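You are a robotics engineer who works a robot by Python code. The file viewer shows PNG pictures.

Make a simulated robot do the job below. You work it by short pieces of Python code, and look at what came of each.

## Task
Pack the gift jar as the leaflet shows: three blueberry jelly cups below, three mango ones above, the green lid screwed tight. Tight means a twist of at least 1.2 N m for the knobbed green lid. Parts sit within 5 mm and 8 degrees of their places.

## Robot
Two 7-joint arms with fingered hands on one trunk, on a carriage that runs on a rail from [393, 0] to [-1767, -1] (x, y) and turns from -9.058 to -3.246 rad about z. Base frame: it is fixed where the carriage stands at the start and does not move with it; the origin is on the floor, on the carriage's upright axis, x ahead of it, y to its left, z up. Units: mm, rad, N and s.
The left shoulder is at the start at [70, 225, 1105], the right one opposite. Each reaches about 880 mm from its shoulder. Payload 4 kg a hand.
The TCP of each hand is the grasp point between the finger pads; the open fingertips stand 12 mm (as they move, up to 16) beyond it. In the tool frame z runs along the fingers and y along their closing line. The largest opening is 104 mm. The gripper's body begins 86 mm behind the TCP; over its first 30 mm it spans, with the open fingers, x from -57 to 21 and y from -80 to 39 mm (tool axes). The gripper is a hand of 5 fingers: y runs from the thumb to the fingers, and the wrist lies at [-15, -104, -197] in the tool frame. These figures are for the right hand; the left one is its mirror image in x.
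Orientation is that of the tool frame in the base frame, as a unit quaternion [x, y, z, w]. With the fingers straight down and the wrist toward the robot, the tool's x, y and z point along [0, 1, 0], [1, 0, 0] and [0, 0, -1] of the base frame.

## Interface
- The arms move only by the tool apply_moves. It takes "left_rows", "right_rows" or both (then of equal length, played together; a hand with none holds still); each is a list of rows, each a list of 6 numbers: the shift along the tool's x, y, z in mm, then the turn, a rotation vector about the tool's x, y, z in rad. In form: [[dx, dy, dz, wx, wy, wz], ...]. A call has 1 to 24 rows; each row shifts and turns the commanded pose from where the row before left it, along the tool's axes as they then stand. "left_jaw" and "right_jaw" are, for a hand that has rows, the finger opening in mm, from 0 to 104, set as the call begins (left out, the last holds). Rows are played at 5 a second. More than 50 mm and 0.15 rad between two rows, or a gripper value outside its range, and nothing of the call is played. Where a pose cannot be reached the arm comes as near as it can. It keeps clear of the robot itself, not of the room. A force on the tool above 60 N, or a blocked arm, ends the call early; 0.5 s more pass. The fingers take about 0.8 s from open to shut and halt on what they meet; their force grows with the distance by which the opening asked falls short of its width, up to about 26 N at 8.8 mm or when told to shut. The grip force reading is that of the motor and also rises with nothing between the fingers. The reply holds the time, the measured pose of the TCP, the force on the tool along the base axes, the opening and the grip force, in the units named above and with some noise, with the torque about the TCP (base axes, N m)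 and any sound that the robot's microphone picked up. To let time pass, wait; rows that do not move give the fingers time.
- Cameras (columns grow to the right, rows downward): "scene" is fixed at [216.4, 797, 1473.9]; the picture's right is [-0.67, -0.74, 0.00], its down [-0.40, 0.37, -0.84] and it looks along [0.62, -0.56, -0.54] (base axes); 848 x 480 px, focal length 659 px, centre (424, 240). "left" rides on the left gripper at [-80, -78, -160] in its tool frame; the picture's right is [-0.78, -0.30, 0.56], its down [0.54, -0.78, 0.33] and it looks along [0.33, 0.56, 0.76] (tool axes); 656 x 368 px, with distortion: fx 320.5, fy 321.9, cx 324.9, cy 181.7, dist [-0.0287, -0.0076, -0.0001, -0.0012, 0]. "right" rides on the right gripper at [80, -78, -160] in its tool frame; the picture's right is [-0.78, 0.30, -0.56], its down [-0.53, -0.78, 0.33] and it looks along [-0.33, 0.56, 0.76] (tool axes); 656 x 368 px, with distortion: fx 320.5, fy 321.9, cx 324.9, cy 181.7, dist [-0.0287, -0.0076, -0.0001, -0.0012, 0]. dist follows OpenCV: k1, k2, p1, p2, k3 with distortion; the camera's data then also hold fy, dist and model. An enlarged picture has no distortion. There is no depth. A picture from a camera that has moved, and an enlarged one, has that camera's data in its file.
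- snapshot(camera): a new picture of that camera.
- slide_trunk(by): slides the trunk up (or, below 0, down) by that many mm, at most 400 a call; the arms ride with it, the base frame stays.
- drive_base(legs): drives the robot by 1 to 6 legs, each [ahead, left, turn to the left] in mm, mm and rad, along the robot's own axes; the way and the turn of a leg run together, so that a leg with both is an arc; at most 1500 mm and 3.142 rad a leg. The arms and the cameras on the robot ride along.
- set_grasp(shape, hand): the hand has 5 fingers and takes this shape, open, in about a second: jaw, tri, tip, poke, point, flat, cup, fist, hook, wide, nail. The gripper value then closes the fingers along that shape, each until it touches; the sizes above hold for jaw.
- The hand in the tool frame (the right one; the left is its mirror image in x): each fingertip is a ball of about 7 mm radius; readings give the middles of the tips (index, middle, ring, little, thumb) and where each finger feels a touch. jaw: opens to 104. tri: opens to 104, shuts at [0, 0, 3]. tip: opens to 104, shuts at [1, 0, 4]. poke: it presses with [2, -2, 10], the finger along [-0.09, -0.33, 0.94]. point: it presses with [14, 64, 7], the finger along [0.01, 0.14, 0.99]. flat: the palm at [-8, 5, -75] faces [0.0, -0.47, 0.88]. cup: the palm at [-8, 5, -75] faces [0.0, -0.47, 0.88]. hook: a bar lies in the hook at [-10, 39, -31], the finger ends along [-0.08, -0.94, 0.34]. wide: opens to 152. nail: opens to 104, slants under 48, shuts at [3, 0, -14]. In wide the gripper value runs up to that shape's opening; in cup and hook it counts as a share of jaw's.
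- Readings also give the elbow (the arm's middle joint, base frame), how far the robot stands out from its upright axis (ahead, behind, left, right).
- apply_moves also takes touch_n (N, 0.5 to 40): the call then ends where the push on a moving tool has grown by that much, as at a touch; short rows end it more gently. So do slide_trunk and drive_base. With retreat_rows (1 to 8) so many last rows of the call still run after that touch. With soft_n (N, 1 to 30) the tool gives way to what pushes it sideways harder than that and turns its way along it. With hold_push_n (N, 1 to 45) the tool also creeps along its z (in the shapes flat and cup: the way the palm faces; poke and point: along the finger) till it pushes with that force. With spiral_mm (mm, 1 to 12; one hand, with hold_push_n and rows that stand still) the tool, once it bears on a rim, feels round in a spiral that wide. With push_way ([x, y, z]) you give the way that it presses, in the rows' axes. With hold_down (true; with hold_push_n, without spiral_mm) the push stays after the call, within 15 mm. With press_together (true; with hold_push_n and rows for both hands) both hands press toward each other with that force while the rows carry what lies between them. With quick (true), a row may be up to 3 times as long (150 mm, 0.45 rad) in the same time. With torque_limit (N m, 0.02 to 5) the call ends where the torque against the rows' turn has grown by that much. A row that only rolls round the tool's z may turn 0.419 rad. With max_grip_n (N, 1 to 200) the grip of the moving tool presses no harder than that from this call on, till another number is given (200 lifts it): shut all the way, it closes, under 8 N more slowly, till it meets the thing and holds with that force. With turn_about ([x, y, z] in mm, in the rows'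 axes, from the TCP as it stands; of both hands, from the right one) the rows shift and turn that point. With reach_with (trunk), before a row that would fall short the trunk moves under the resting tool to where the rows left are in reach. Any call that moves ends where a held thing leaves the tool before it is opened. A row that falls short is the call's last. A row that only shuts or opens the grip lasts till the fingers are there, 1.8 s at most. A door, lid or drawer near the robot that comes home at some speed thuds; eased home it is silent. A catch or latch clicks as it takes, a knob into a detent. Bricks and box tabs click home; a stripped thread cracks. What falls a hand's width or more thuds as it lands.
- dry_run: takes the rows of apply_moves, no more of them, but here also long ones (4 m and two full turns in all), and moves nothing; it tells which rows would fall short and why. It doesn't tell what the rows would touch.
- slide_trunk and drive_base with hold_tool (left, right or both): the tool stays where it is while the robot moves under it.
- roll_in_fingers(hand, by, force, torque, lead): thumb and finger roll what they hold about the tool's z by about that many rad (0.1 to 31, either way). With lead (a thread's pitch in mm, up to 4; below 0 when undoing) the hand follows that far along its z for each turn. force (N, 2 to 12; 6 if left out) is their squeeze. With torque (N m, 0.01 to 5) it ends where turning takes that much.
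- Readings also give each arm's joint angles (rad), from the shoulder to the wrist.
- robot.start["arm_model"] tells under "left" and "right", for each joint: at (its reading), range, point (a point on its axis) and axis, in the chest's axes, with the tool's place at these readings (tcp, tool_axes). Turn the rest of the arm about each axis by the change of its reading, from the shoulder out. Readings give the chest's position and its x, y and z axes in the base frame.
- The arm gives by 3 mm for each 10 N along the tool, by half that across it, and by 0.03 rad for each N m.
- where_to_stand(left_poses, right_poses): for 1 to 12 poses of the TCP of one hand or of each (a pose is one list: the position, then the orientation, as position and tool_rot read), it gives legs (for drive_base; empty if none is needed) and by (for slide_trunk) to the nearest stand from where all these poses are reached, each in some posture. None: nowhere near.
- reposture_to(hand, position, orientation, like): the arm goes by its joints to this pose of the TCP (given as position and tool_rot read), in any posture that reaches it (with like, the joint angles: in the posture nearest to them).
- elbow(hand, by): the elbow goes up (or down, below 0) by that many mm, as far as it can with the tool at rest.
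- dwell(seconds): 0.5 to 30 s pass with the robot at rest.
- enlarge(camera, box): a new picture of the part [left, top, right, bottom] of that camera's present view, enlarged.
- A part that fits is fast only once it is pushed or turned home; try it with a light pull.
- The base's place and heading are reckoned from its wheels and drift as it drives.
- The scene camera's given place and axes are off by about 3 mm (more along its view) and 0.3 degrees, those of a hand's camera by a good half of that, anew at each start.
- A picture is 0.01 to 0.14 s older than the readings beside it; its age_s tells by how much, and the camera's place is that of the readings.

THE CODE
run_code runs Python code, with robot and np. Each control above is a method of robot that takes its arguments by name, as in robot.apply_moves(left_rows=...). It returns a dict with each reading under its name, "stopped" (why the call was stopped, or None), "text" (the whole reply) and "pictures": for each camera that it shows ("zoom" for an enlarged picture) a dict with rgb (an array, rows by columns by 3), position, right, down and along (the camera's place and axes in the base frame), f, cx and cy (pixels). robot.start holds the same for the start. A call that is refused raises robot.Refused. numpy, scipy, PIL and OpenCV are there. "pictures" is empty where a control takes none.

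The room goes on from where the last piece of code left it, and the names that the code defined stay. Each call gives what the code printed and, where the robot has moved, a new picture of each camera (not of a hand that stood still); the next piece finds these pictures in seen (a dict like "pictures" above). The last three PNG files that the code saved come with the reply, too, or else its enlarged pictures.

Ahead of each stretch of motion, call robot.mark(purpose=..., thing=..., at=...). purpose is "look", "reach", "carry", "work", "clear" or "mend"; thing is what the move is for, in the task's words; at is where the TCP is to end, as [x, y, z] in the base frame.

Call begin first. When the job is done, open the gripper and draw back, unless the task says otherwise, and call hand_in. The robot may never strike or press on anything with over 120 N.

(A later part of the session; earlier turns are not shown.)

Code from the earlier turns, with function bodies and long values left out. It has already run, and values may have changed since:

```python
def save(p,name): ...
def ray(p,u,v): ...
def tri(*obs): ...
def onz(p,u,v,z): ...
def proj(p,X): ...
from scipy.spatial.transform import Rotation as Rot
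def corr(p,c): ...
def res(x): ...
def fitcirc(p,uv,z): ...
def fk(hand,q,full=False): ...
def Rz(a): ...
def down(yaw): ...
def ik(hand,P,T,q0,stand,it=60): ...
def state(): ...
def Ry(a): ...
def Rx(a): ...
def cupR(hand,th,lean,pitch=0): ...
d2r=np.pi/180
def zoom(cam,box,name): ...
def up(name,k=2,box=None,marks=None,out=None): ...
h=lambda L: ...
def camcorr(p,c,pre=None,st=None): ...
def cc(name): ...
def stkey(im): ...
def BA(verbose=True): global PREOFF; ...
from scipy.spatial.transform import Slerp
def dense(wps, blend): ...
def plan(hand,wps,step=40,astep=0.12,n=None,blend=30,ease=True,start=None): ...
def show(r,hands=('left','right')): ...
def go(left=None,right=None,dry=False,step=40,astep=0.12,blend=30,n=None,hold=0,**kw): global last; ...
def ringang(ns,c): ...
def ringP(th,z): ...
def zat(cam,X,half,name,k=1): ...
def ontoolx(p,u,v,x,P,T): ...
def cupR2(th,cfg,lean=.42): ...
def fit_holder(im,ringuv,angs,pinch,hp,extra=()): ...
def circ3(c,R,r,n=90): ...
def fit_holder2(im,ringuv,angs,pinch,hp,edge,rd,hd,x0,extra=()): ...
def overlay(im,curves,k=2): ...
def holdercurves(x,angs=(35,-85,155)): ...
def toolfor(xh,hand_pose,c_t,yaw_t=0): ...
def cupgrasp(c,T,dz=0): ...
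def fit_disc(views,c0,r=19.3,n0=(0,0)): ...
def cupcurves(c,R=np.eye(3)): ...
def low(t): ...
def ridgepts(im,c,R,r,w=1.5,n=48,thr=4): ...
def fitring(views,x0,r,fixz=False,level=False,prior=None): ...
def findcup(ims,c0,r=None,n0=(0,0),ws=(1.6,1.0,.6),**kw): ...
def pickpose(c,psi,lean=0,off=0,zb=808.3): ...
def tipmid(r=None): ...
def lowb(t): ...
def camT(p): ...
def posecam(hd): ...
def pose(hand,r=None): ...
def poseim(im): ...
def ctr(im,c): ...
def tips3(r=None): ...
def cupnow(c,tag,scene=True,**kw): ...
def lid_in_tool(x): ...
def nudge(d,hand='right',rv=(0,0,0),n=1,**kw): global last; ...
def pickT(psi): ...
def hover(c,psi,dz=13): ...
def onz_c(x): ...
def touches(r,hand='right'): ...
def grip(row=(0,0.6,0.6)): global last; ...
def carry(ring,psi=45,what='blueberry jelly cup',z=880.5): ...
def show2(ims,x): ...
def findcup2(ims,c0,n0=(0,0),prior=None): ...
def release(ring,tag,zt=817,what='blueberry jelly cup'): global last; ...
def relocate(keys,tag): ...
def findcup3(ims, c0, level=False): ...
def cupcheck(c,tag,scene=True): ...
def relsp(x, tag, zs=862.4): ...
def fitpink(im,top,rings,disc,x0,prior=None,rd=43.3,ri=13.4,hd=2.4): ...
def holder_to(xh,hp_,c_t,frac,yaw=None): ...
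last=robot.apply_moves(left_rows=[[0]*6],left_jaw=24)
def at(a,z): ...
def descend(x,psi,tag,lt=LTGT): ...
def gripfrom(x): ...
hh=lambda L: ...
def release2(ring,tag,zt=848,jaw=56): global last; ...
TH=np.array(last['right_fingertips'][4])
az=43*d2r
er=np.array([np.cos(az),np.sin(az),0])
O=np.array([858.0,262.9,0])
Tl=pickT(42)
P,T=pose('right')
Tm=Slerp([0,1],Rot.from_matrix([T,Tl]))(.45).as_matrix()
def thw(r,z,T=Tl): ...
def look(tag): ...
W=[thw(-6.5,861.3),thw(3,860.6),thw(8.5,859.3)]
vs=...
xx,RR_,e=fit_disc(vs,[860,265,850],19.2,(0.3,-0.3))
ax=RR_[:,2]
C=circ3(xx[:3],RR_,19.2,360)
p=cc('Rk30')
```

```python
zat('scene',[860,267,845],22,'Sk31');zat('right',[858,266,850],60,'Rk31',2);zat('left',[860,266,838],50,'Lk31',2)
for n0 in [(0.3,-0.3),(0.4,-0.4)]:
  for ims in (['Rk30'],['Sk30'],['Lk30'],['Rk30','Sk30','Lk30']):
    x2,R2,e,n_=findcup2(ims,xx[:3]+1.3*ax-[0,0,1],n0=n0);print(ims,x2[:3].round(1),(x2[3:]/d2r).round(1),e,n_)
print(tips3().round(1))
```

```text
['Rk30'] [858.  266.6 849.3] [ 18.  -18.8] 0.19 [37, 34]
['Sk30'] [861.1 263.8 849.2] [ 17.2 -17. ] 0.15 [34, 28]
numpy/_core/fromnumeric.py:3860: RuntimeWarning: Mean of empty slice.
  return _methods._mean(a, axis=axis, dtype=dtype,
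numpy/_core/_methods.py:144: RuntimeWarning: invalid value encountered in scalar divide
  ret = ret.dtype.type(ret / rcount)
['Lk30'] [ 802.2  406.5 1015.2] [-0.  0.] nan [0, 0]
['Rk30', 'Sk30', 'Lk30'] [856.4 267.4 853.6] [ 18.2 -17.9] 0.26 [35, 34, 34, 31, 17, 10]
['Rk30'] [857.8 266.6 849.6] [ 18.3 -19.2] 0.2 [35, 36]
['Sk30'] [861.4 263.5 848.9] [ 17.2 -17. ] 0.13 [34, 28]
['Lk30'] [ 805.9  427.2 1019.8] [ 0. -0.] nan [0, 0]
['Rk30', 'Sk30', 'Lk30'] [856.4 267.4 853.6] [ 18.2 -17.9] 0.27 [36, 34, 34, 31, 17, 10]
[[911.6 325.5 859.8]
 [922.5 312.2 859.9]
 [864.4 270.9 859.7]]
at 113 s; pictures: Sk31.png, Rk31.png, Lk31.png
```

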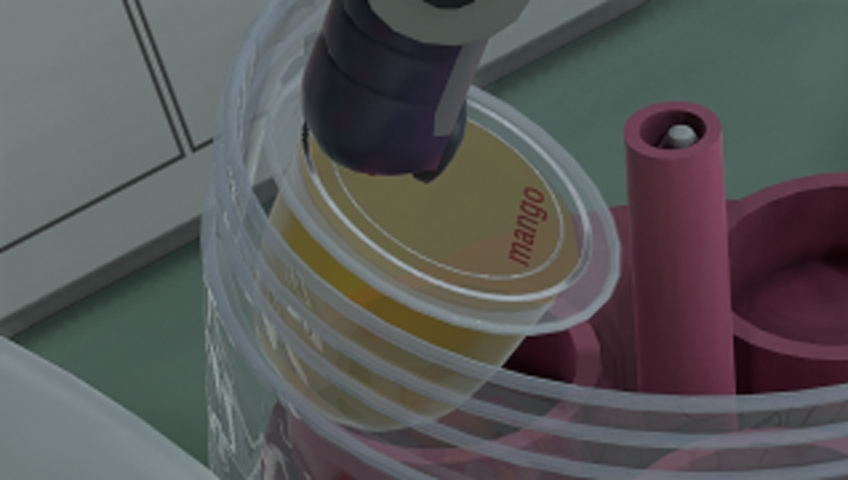

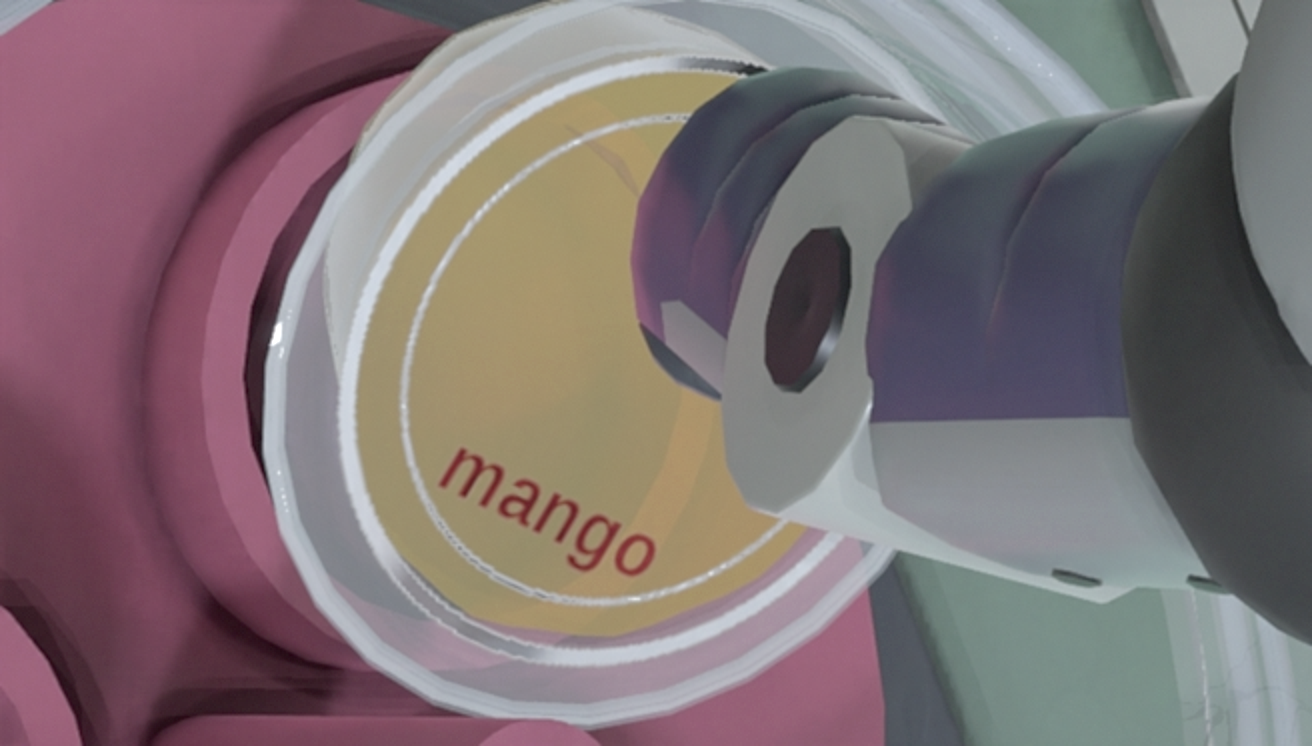

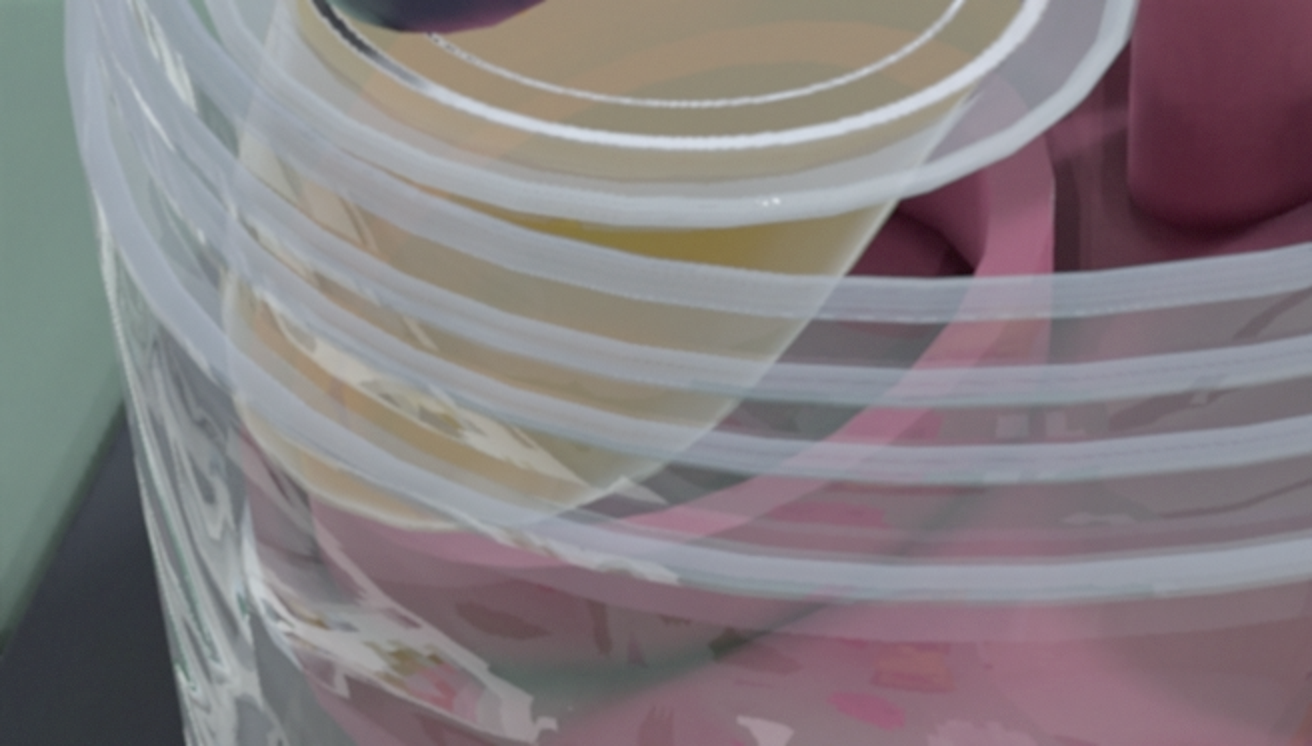

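```python
ps=cc('Sk31');pl=cc('Lk31');th=tips3()[2]
print(proj(ps,th),proj(pl,th),7*ps['f']/np.linalg.norm(th-ps['position']),7*pl['f']/np.linalg.norm(th-pl['position']))
for z in (858,860,862,864): print(z,onz(ps,382,98,z).round(1))
print('tube',onz(ps,673,130,861.8).round(1), onz(cc('Rk30'),623/2,648/2,861.8).round(1))
x2,R2,e,n_=findcup2(['Sk31','Lk31'],[856.4,267.4,853.6],n0=(.31,-.31));print(x2[:3].round(1),(x2[3:]/d2r).round(1),e,n_)
print(pose('right')[0],pose('right',last)[0]);print(pose('left')[0],pose('left',last)[0])
x2,R2,e,n_=findcup2(['Rk31','Sk31','Lk31'],[856.4,267.4,853.6],n0=(.31,-.31));print(x2[:3].round(1),(x2[3:]/d2r).round(1),e,n_)
show2(['Rk31','Sk31','Lk31'],x2)
```

```text
[[366.6531 116.3636]] [[235.5069 -42.2608]] 71.33979531605932 57.328200057593776
858 [867.5 266.5 858. ]
860 [865.4 268.2 860. ]
862 [863.3 269.9 862. ]
864 [861.1 271.6 864. ]
tube [840.4 252.2 861.8] [839.1 253.3 861.8]
[854.4 269.4 855.8] [ 17.7 -16.7] 0.25 [34, 29, 14, 8]
[890.881  294.968  863.4223] [890.9 293.7 863.2]
[901.5717 446.5382 862.5897] [901.7 448.2 861.8]
[856.5 267.4 853.5] [ 17.9 -17.3] 0.21 [35, 27, 35, 29, 14, 11]
at 113 s; pictures: none, as the robot has not moved
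```

```python
def rel(ds,hand='right',**kw):
    global last
    P,T=pose(hand);rows=[[*(T.T@np.array(d,float)).tolist(),0,0,0] for d in ds]
    last=robot.apply_moves(**{hand+'_rows':rows},**kw);show(last,[hand]);print('moved',(pose(hand)[0]-P).round(1))
ez=np.array([0,0,1.]);er=np.array([np.cos(45*d2r),np.sin(45*d2r),0]);P,T=pose('right')
robot.mark(purpose='mend',thing='mango jelly cup',at=(P+er*3-ez*4).round(1).tolist())
rel([er*1.5+ez*1.8,er*2.2+ez*1.0,-ez*2,-ez*2-er*.3,-ez*2-er*.4,-ez*1.5-er*.4],touch_n=7)
look('32');zat('left',[850,255,830],70,'Lk32',2)
```

```text
t 114.8 stopped stopped in row 6 (right hand): the force on the tool changed by as much as was asked; the commanded pose now lies on the row's line, as far along as the tool got
right pos [893.0, 294.9, 864.0] F [-2.3, -1.6, 4.2] M [-0.11, 0.13, -0.01] gap 55.5 grip 0.1 q [1.592, -0.026, -1.749, 1.22, -2.011, 0.951, -2.206] tips [8.8, 35.8, 4.3] [-0.2, -36.7, 3.3]
  > right_touch: [-, -, -, -, [0.6, -36.6, 10.2]]
  > right joints allow a turn about the tool's z of: [1.047, -0.349]
  > stopped in row 6 (right hand): the force on the tool changed by as much as was asked; the commanded pose now lies on the row's line, as far along as the tool got
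moved [ 3.6 -0.   1.6]
thumb r,lat,z 11.9 -1.5 861.1
at 115 s; pictures: scene, Sk32.png, Rk32.png, Lk32.png
```

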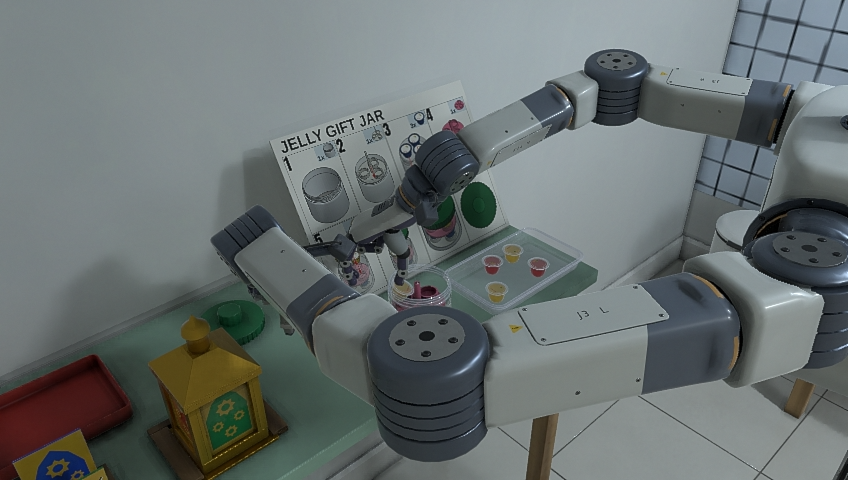

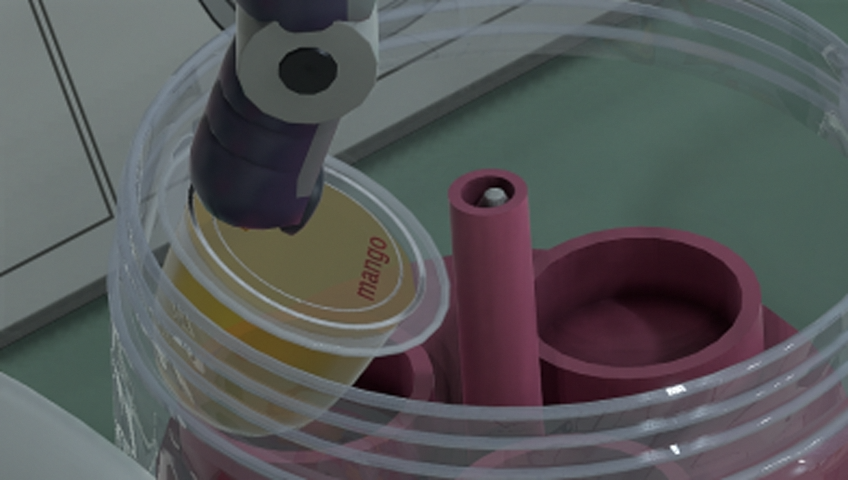

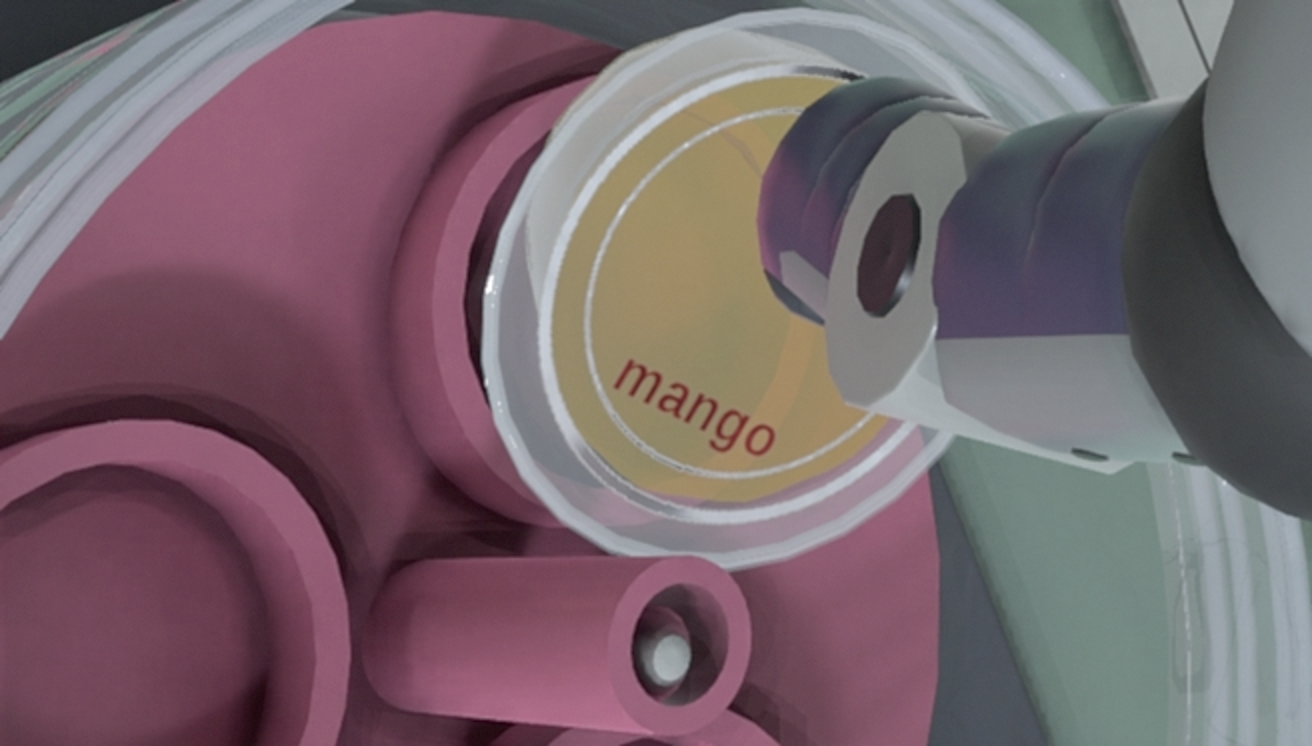

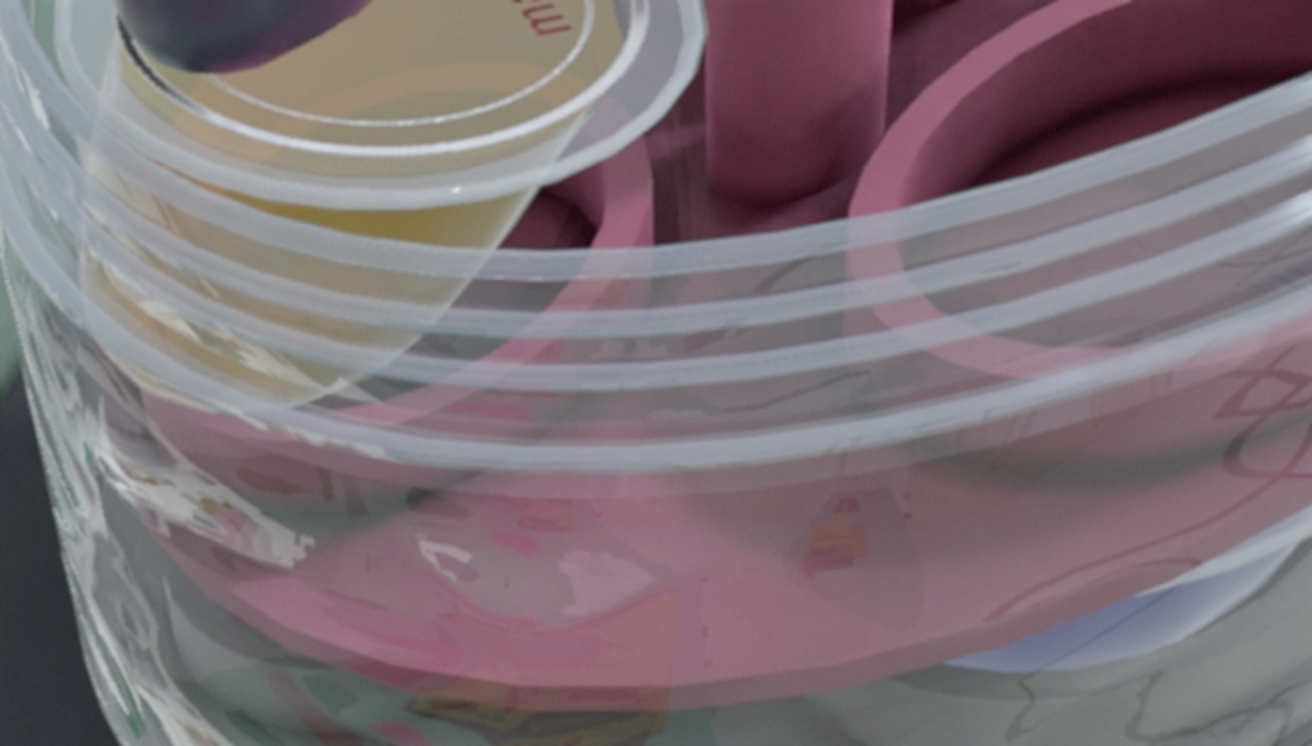

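```python
P,T=pose('right')
robot.mark(purpose='mend',thing='mango jelly cup',at=(P-er*6+ez*8).round(1).tolist())
rel([ez*1.6-er*.8,ez*1.2-er*.3,ez*1.0,ez*1.0,ez*1.2,ez*1.8-er*.5,ez*1-er*2.5,-er*2.5])
look('33');zat('left',[850,255,830],70,'Lk33',2)
```

```text
t 116.9 stopped None
right pos [889.1, 291.6, 871.2] F [0.5, -0.6, 0.3] M [0.0, -0.02, 0.04] gap 55.3 grip 0.0 q [1.607, -0.007, -1.747, 1.265, -2.019, 0.963, -2.178] tips [8.8, 35.8, 4.3] [1.0, -35.8, 3.5]
  > right joints allow a turn about the tool's z of: [1.047, -0.524]
moved [-5.  -3.2  5.2]
thumb r,lat,z 7.1 1.0 866.0
at 117 s; pictures: scene, right, Sk33.png, Rk33.png, Lk33.png
```

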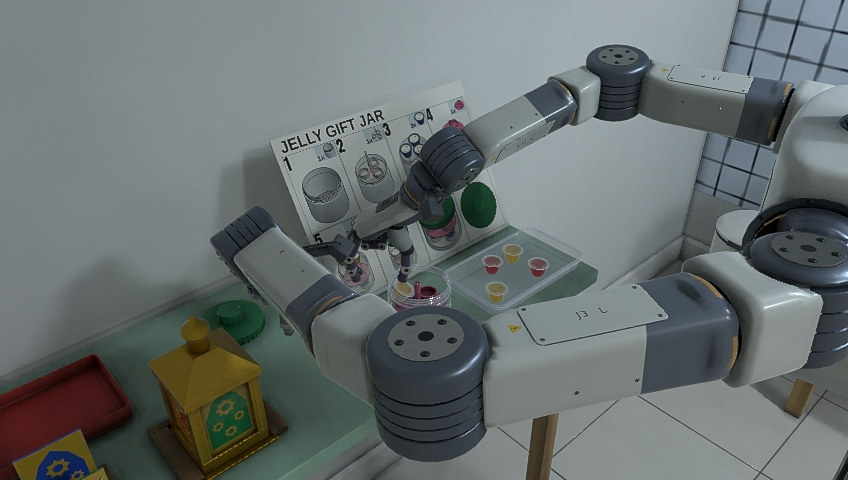

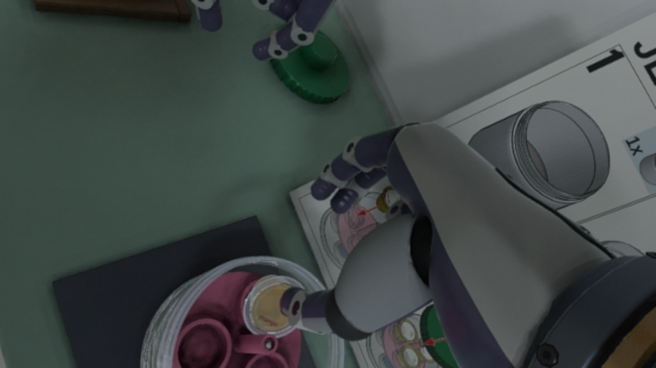

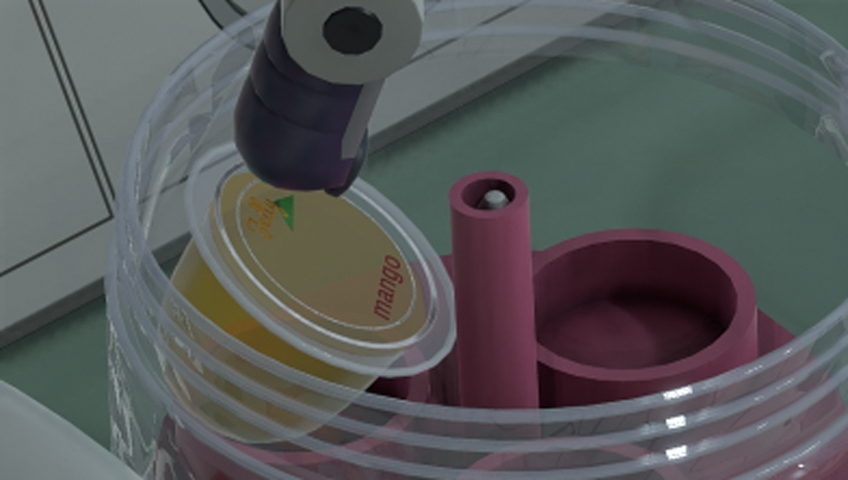

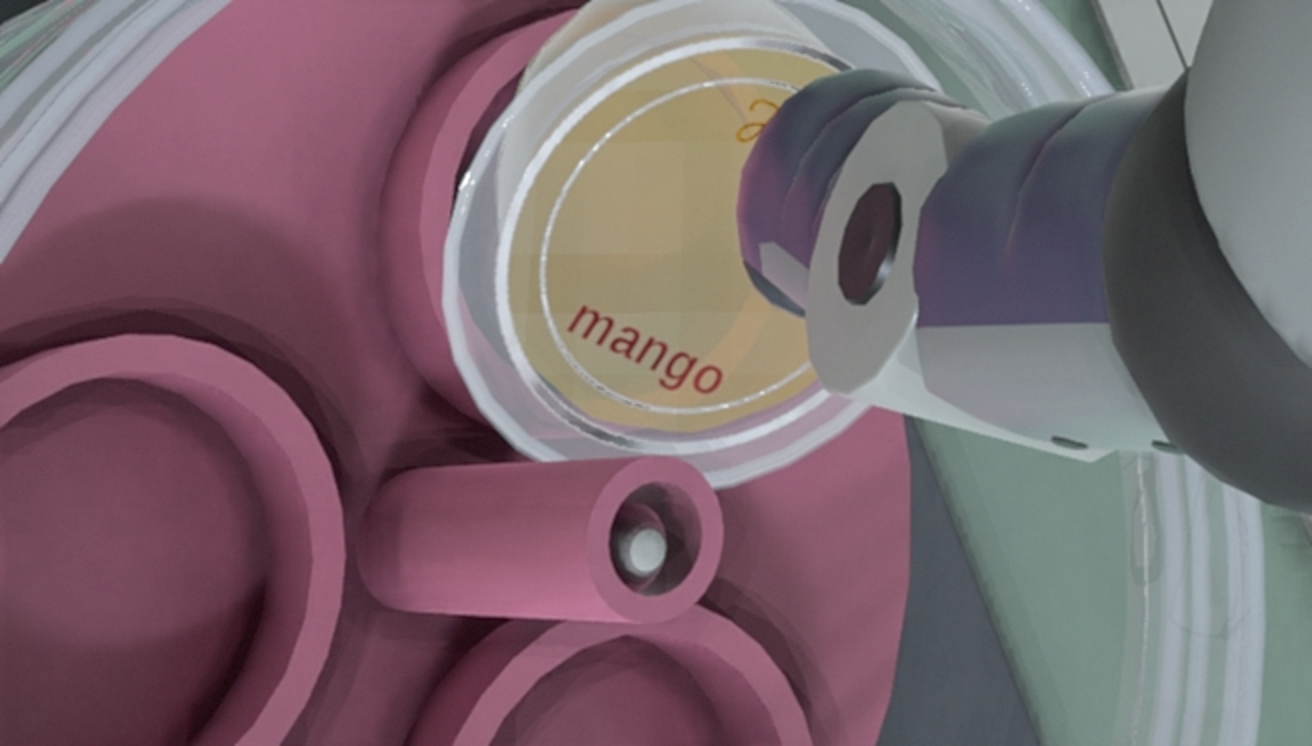

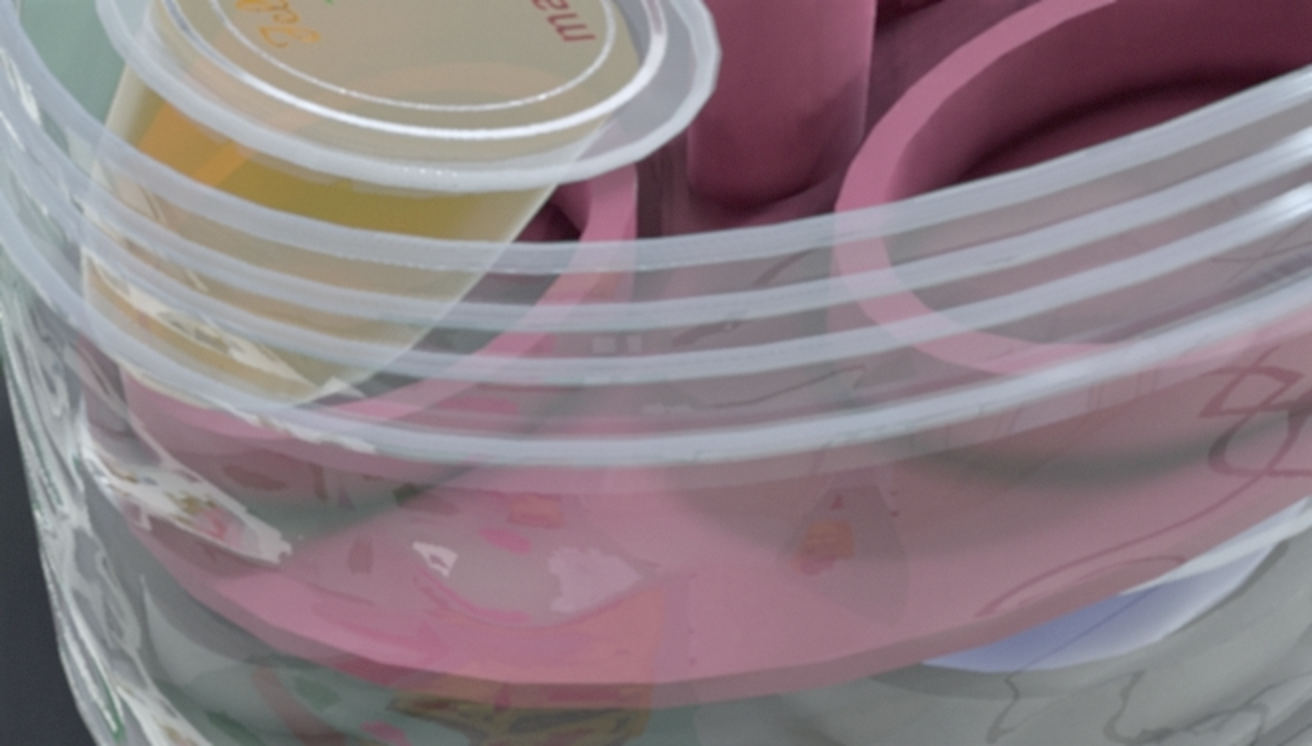

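```python
for ims in (['Rk33','Sk33'],['Rk33','Sk33','Lk33'],['Rk33']):
    x2,R2,e,n_=findcup2(ims,[857.5,267,851.5],n0=(.38,-.38));print(ims,x2[:3].round(1),(x2[3:]/d2r).round(1),e,n_)
x2,R2,e,n_=findcup2(['Rk33','Sk33'],[857.5,267,851.5],n0=(.38,-.38));ax=R2[:,2]
print('tilt',np.degrees(np.arccos(ax[2])),'az',np.degrees(np.arctan2(-ax[1],-ax[0])),'bottom',(x2[:3]-26.5*ax).round(1))
C=circ3(x2[:3]-1.3*ax,R2,19.2,360);print('top',C[C[:,2].argmax()].round(1),'low',C[C[:,2].argmin()].round(1))
p=cc('Rk33');ps=cc('Sk33');print('tube',tri((p,655/2,539/2),(ps,489,195)),onz(ps,489,195,861.8),onz(p,655/2,539/2,861.8))
print('a',fitcirc(p,hh([(570,12),(490,55),(440,130),(422,210),(430,290),(450,340)]),830.5))
print('b',fitcirc(p,hh([(10,362),(80,340),(160,334),(240,358),(300,410),(335,490),(345,590),(330,690)]),830.5))
print('c',fitcirc(ps,[(635,229),(700,242),(745,272),(757,310),(730,352),(650,379),(570,366),(540,345),(550,250)],830.5))
print('thumb',tips3()[2],proj(ps,tips3()[2]),[onz(ps,298,137,z).round(1) for z in(866,868,870)])
show2(['Rk33','Sk33'],x2)
```

```text
['Rk33', 'Sk33'] [858.2 266.2 850.7] [ 22.  -21.3] 0.18 [33, 28, 42, 29]
['Rk33', 'Sk33', 'Lk33'] [858.2 266.2 850.7] [ 22.1 -21.8] 0.19 [34, 28, 42, 28, 6, 7]
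['Rk33'] [859.9 265.6 846.7] [ 21.2 -20.8] 0.19 [33, 30]
tilt 30.642245426150307 az 45.963453768247 bottom [867.6 275.9 827.9]
top [870.2 278.5 859.4] low [847.2 254.8 839.8]
tube (array([841.9, 254.2, 862.2]), [0.1, 0.1]) [842.2306 253.7776 861.8   ] [842.1259 254.1655 861.8   ]
a (array([860.4, 269.1]), np.float64(15.2), np.float64(0.12))
b (array([817.3, 261.9]), np.float64(17.2), np.float64(0.26))
c (array([845. , 227.3]), np.float64(15.1), np.float64(0.48))
thumb [862.3146 268.6067 866.0072] [[285.6819 142.9512]] [array([862.2, 266.8, 866. ]), array([860.1, 268.5, 868. ]), array([858. , 270.3, 870. ])]
at 117 s; pictures: ov.png
```

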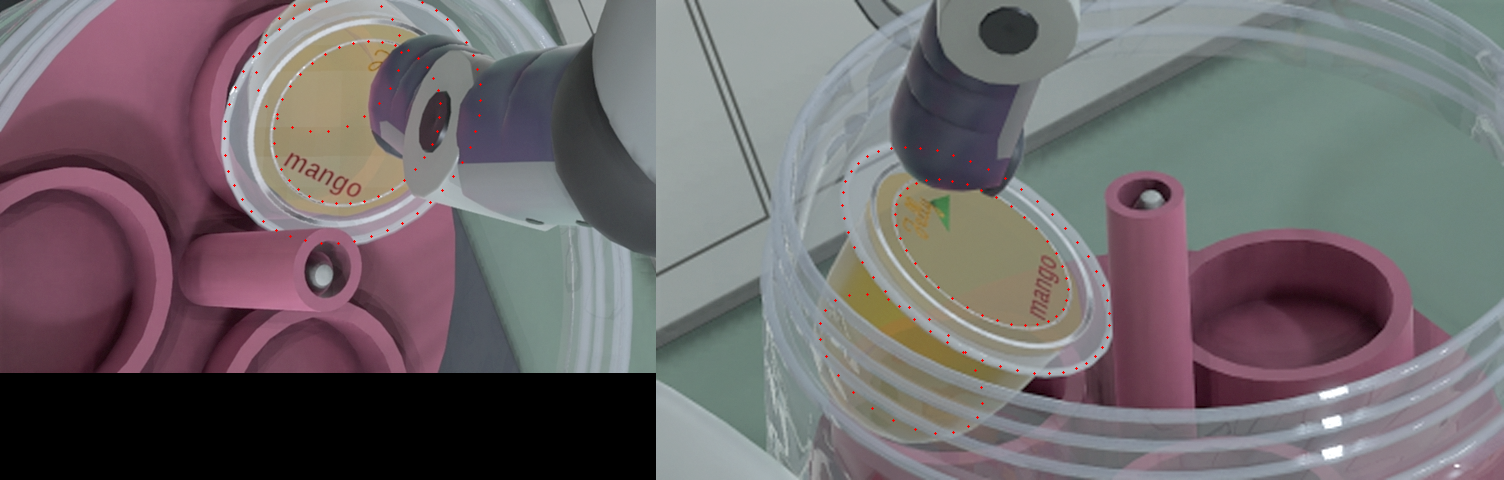

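```python
TH=np.array(last['right_fingertips'][4]);P,T=pose('right');th=tips3()[2]
er=np.array([np.cos(46*d2r),np.sin(46*d2r),0])
tg=np.array([868.2,276.4,870.0])
robot.mark(purpose='mend',thing='mango jelly cup',at=(P+tg-th-ez*9).round(1).tolist())
d=tg-th
rel([d*.4+ez*1.5,d*.4-ez*.8,d*.2-ez*.7])
look('34')
```

```text
t 117.9 stopped None
right pos [895.7, 299.9, 873.8] F [0.6, 0.3, -0.4] M [-0.02, -0.01, 0.01] gap 55.3 grip 0.0 q [1.566, -0.03, -1.689, 1.206, -2.042, 0.99, -2.236] tips [8.8, 35.8, 4.3] [1.0, -35.8, 3.5]
  > right joints allow a turn about the tool's z of: [1.047, -0.349]
moved [6.4 7.6 4.2]
thumb r,lat,z 17.0 1.5 870.2
at 118 s; pictures: scene, right, Sk34.png, Rk34.png
```

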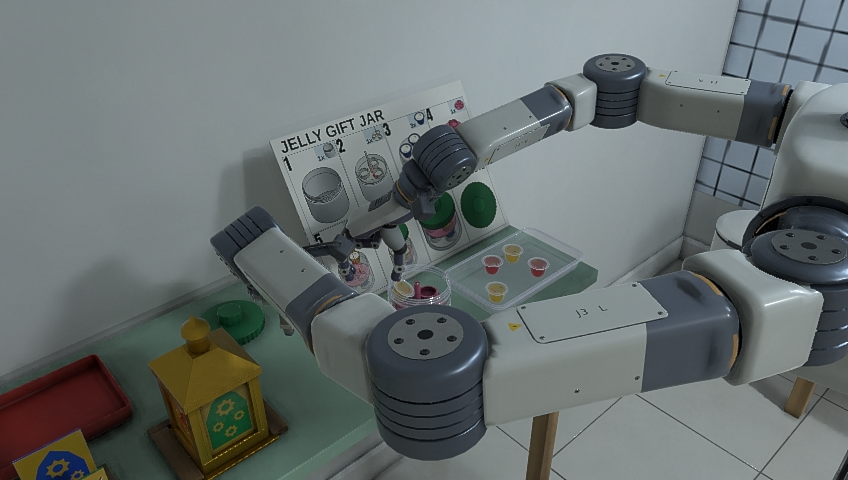

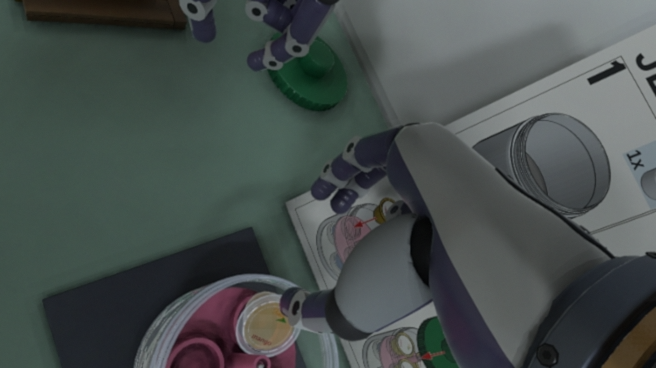

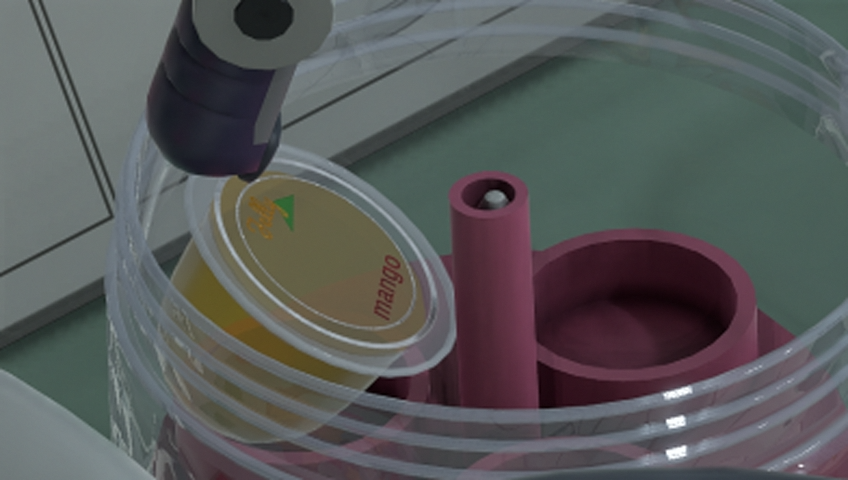

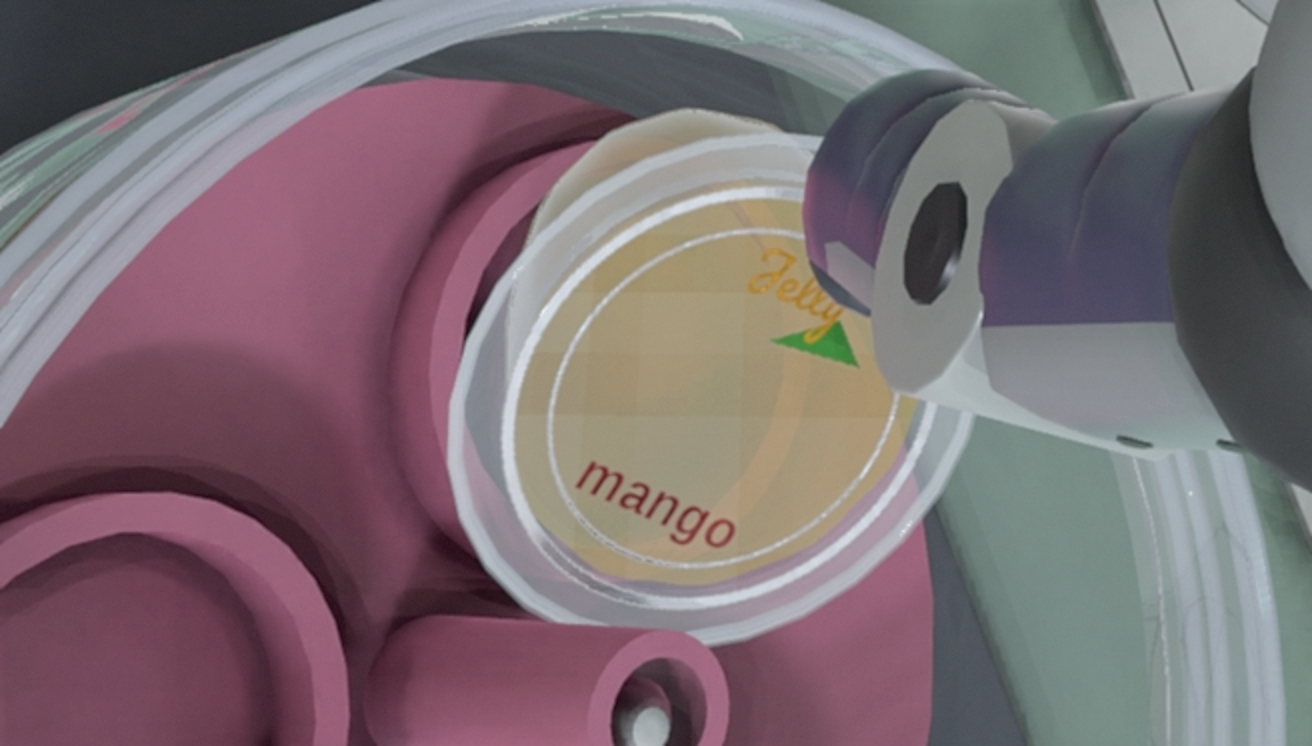

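```python
ps=cc('Sk34');print(proj(ps,np.array([[870.2,278.5,860.],[868.2,276.4,870.0],tips3()[2]])))
rel([-ez*2.0,-ez*1.8,-ez*1.6+er*.2,-ez*1.5+er*.3,-ez*1.5+er*.3,-ez*1.5+er*.2,-ez*1.3],touch_n=7)
look('35');zat('left',[850,255,830],70,'Lk35',2)
```

```text
[[181.8702 187.2366]
 [203.6574 120.402 ]
 [202.0784 116.5658]]
t 119.6 stopped None
right pos [895.7, 299.5, 866.1] F [0.5, -0.3, 4.4] M [-0.13, 0.14, 0.01] gap 55.6 grip 0.0 q [1.51, -0.031, -1.63, 1.194, -2.1, 1.019, -2.262] tips [8.8, 35.8, 4.3] [1.0, -35.8, 3.5]
  > right_touch: [-, -, -, -, [1.8, -37.8, 10.2]]
  > right joints allow a turn about the tool's z of: [1.047, -0.349]
moved [-0.5  0.3 -8.3]
thumb r,lat,z 16.9 2.2 862.0
at 120 s; pictures: scene, right, Sk35.png, Rk35.png, Lk35.png
```

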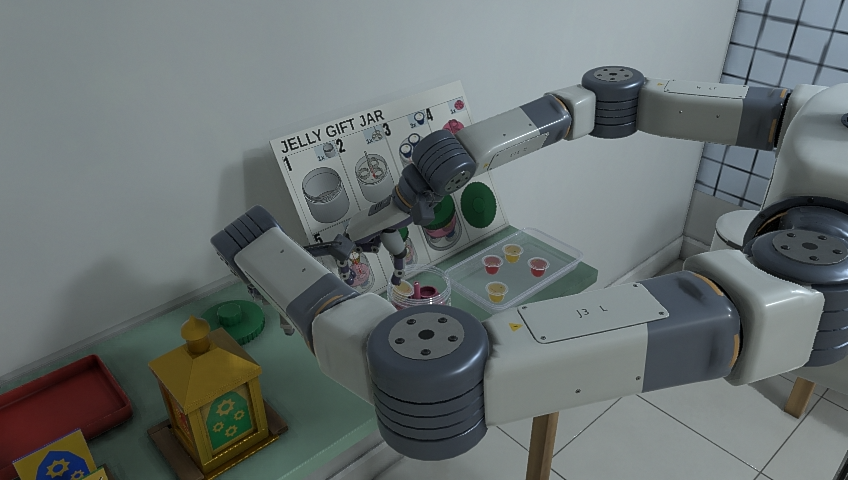

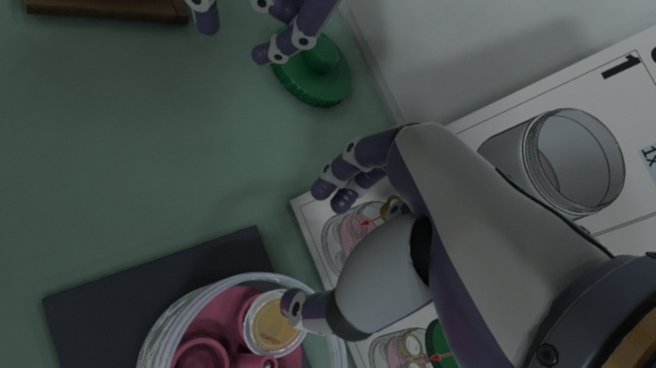

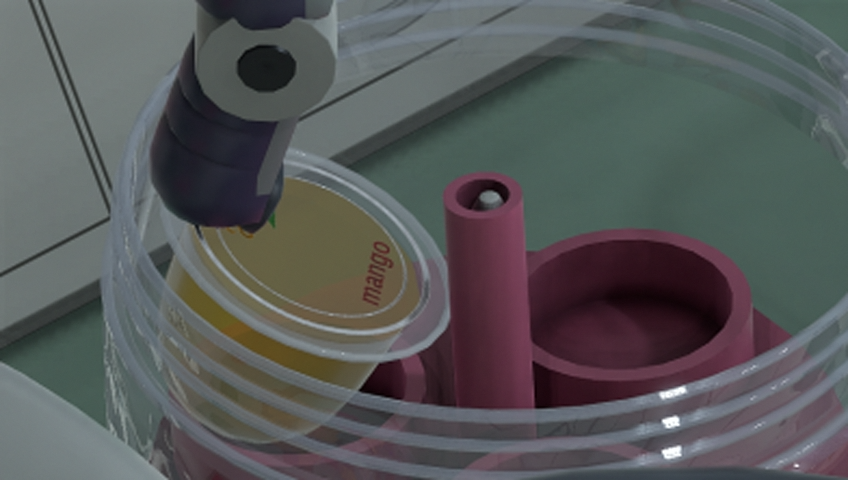

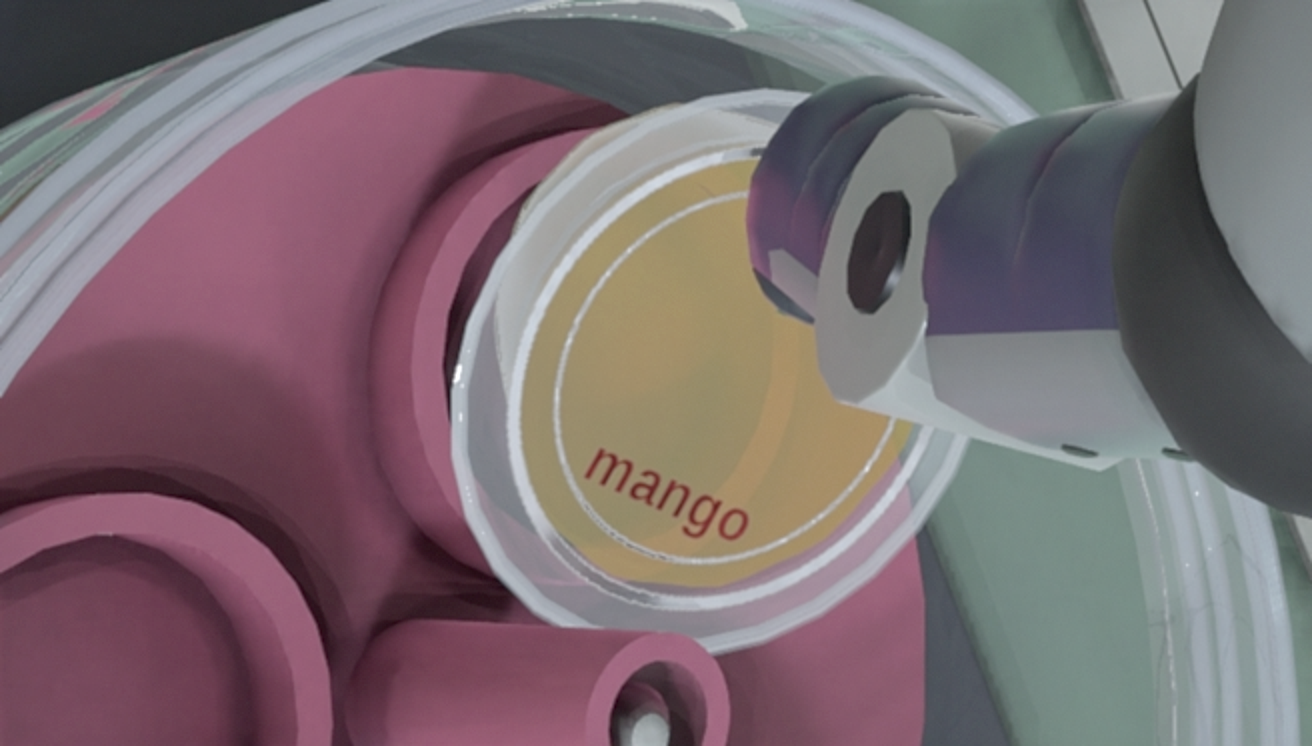

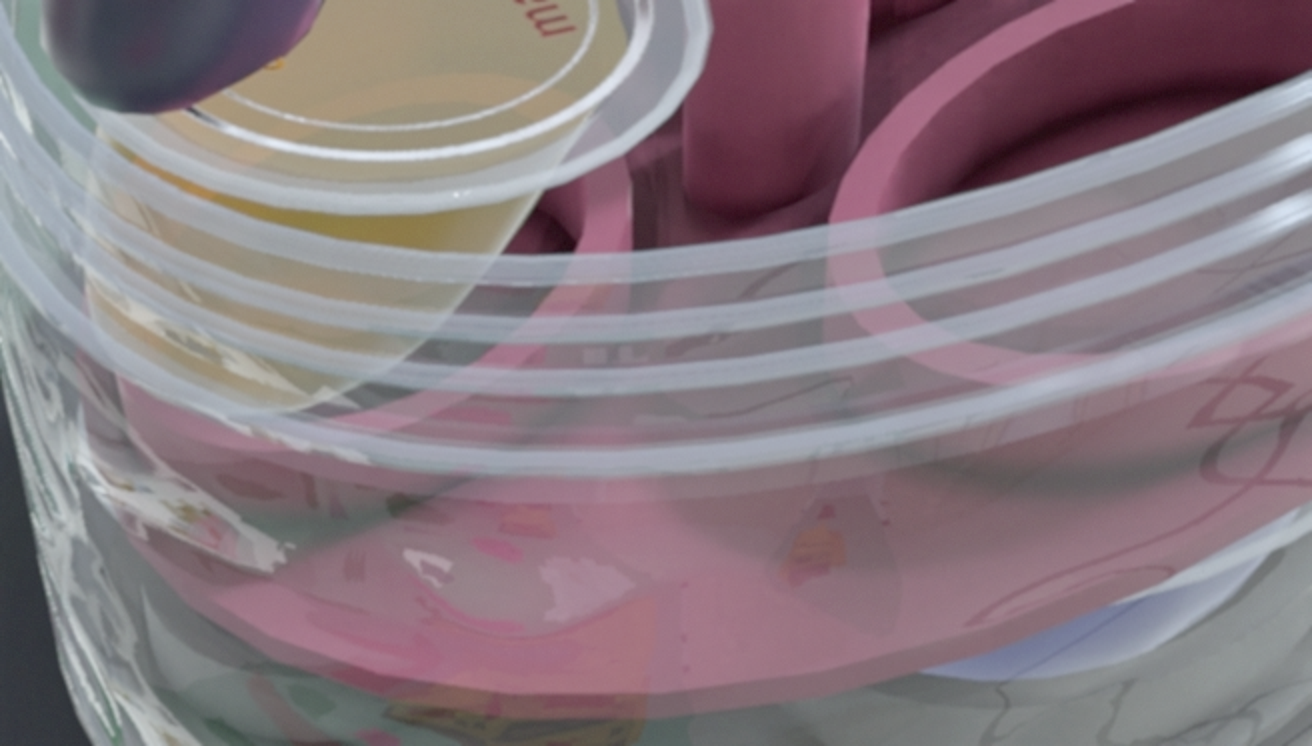

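```python
def cupfit(tag,c,n0):
    x2,R2,e,n_=findcup2(['Rk'+tag,'Sk'+tag],c,n0=n0);ax=R2[:,2]
    print(x2[:3].round(1),e,n_,'tilt',np.degrees(np.arccos(ax[2])).round(1),'az',np.degrees(np.arctan2(-ax[1],-ax[0])).round(1),'bottom',(x2[:3]-26.5*ax).round(1))
    C=circ3(x2[:3]-1.3*ax,R2,19.2,360);print('top',C[C[:,2].argmax()].round(1),'low',C[C[:,2].argmin()].round(1),'thumb',tips3()[2].round(1));return x2
x2=cupfit('35',[860,268,851.5],(.28,-.28))
p=cc('Rk35');ps=cc('Sk35');print('tube',onz(ps,483,196,861.8))
print('a',fitcirc(p,hh([(580,130),(500,160),(445,220),(418,300),(415,380),(432,450)]),830.5))
show2(['Rk35','Sk35'],x2)
```

```text
[859.5 267.  851.4] 0.24 [37, 33, 39, 32] tilt 24.0 az 45.4 bottom [867.1 274.7 827.2]
top [872.3 279.7 858. ] low [847.5 255.  842.4] thumb [868.2 276.6 862. ]
tube [842.5642 254.4441 861.8   ]
a (array([859.5, 270.8]), np.float64(14.1), np.float64(0.19))
at 120 s; pictures: ov.png
```

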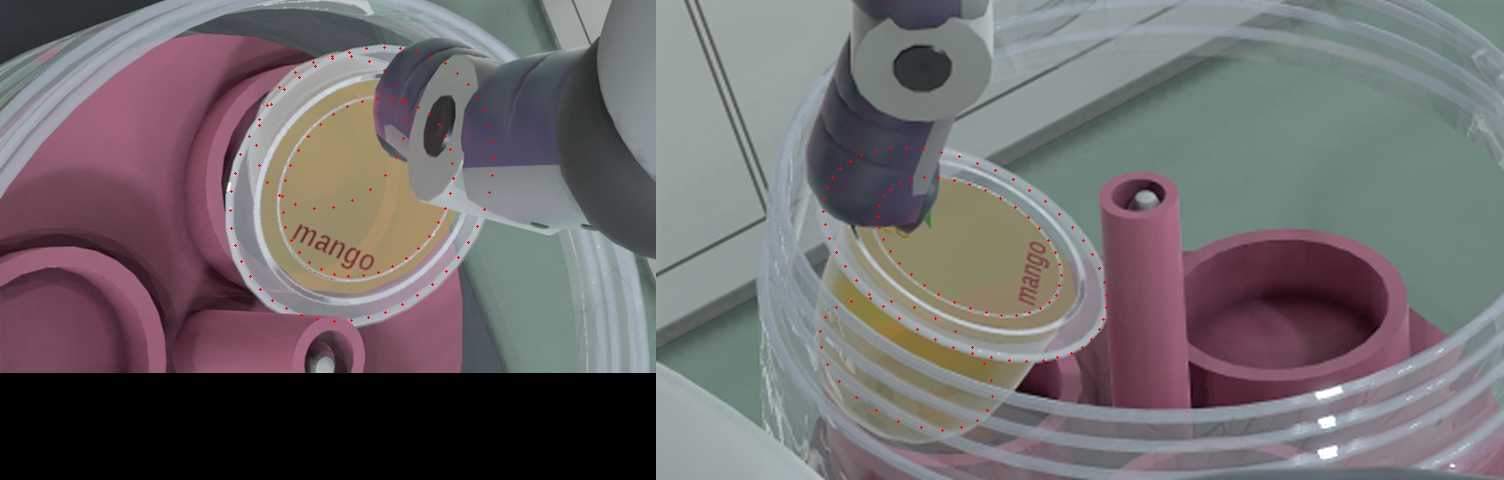

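```python
rel([-ez*1.2+er*.7]*5,touch_n=9)
look('36');x2=cupfit('36',[861,268.5,851],(.2,-.2));zat('left',[850,255,830],70,'Lk36',2)
```

```text
t 122.2 stopped stopped in row 5 (right hand): the force on the tool changed by as much as was asked; the commanded pose now lies on the row's line, as far along as the tool got
right pos [895.8, 300.4, 866.5] F [0.2, -0.7, 3.7] M [-0.1, 0.18, 0.03] gap 54.5 grip 0.1 q [1.511, -0.045, -1.625, 1.162, -2.075, 1.023, -2.292] tips [8.8, 35.8, 4.3] [0.3, -33.7, 3.7]
  > right_touch: [-, -, -, -, [2.3, -37.9, 10.4]]
  > right joints allow a turn about the tool's z of: [0.873, -0.349]
  > stopped in row 5 (right hand): the force on the tool changed by as much as was asked; the commanded pose now lies on the row's line, as far along as the tool got
moved [2.  2.3 0.9]
thumb r,lat,z 22.0 1.4 863.0
[859.8 270.2 852.2] 0.38 [32, 10, 41, 20] tilt 12.2 az 10.1 bottom [865.3 271.2 826.3]
top [878.6 273.5 855. ] low [841.6 267.  846.9] thumb [872.3 279.6 863. ]
at 122 s; pictures: scene, Sk36.png, Rk36.png, Lk36.png
```

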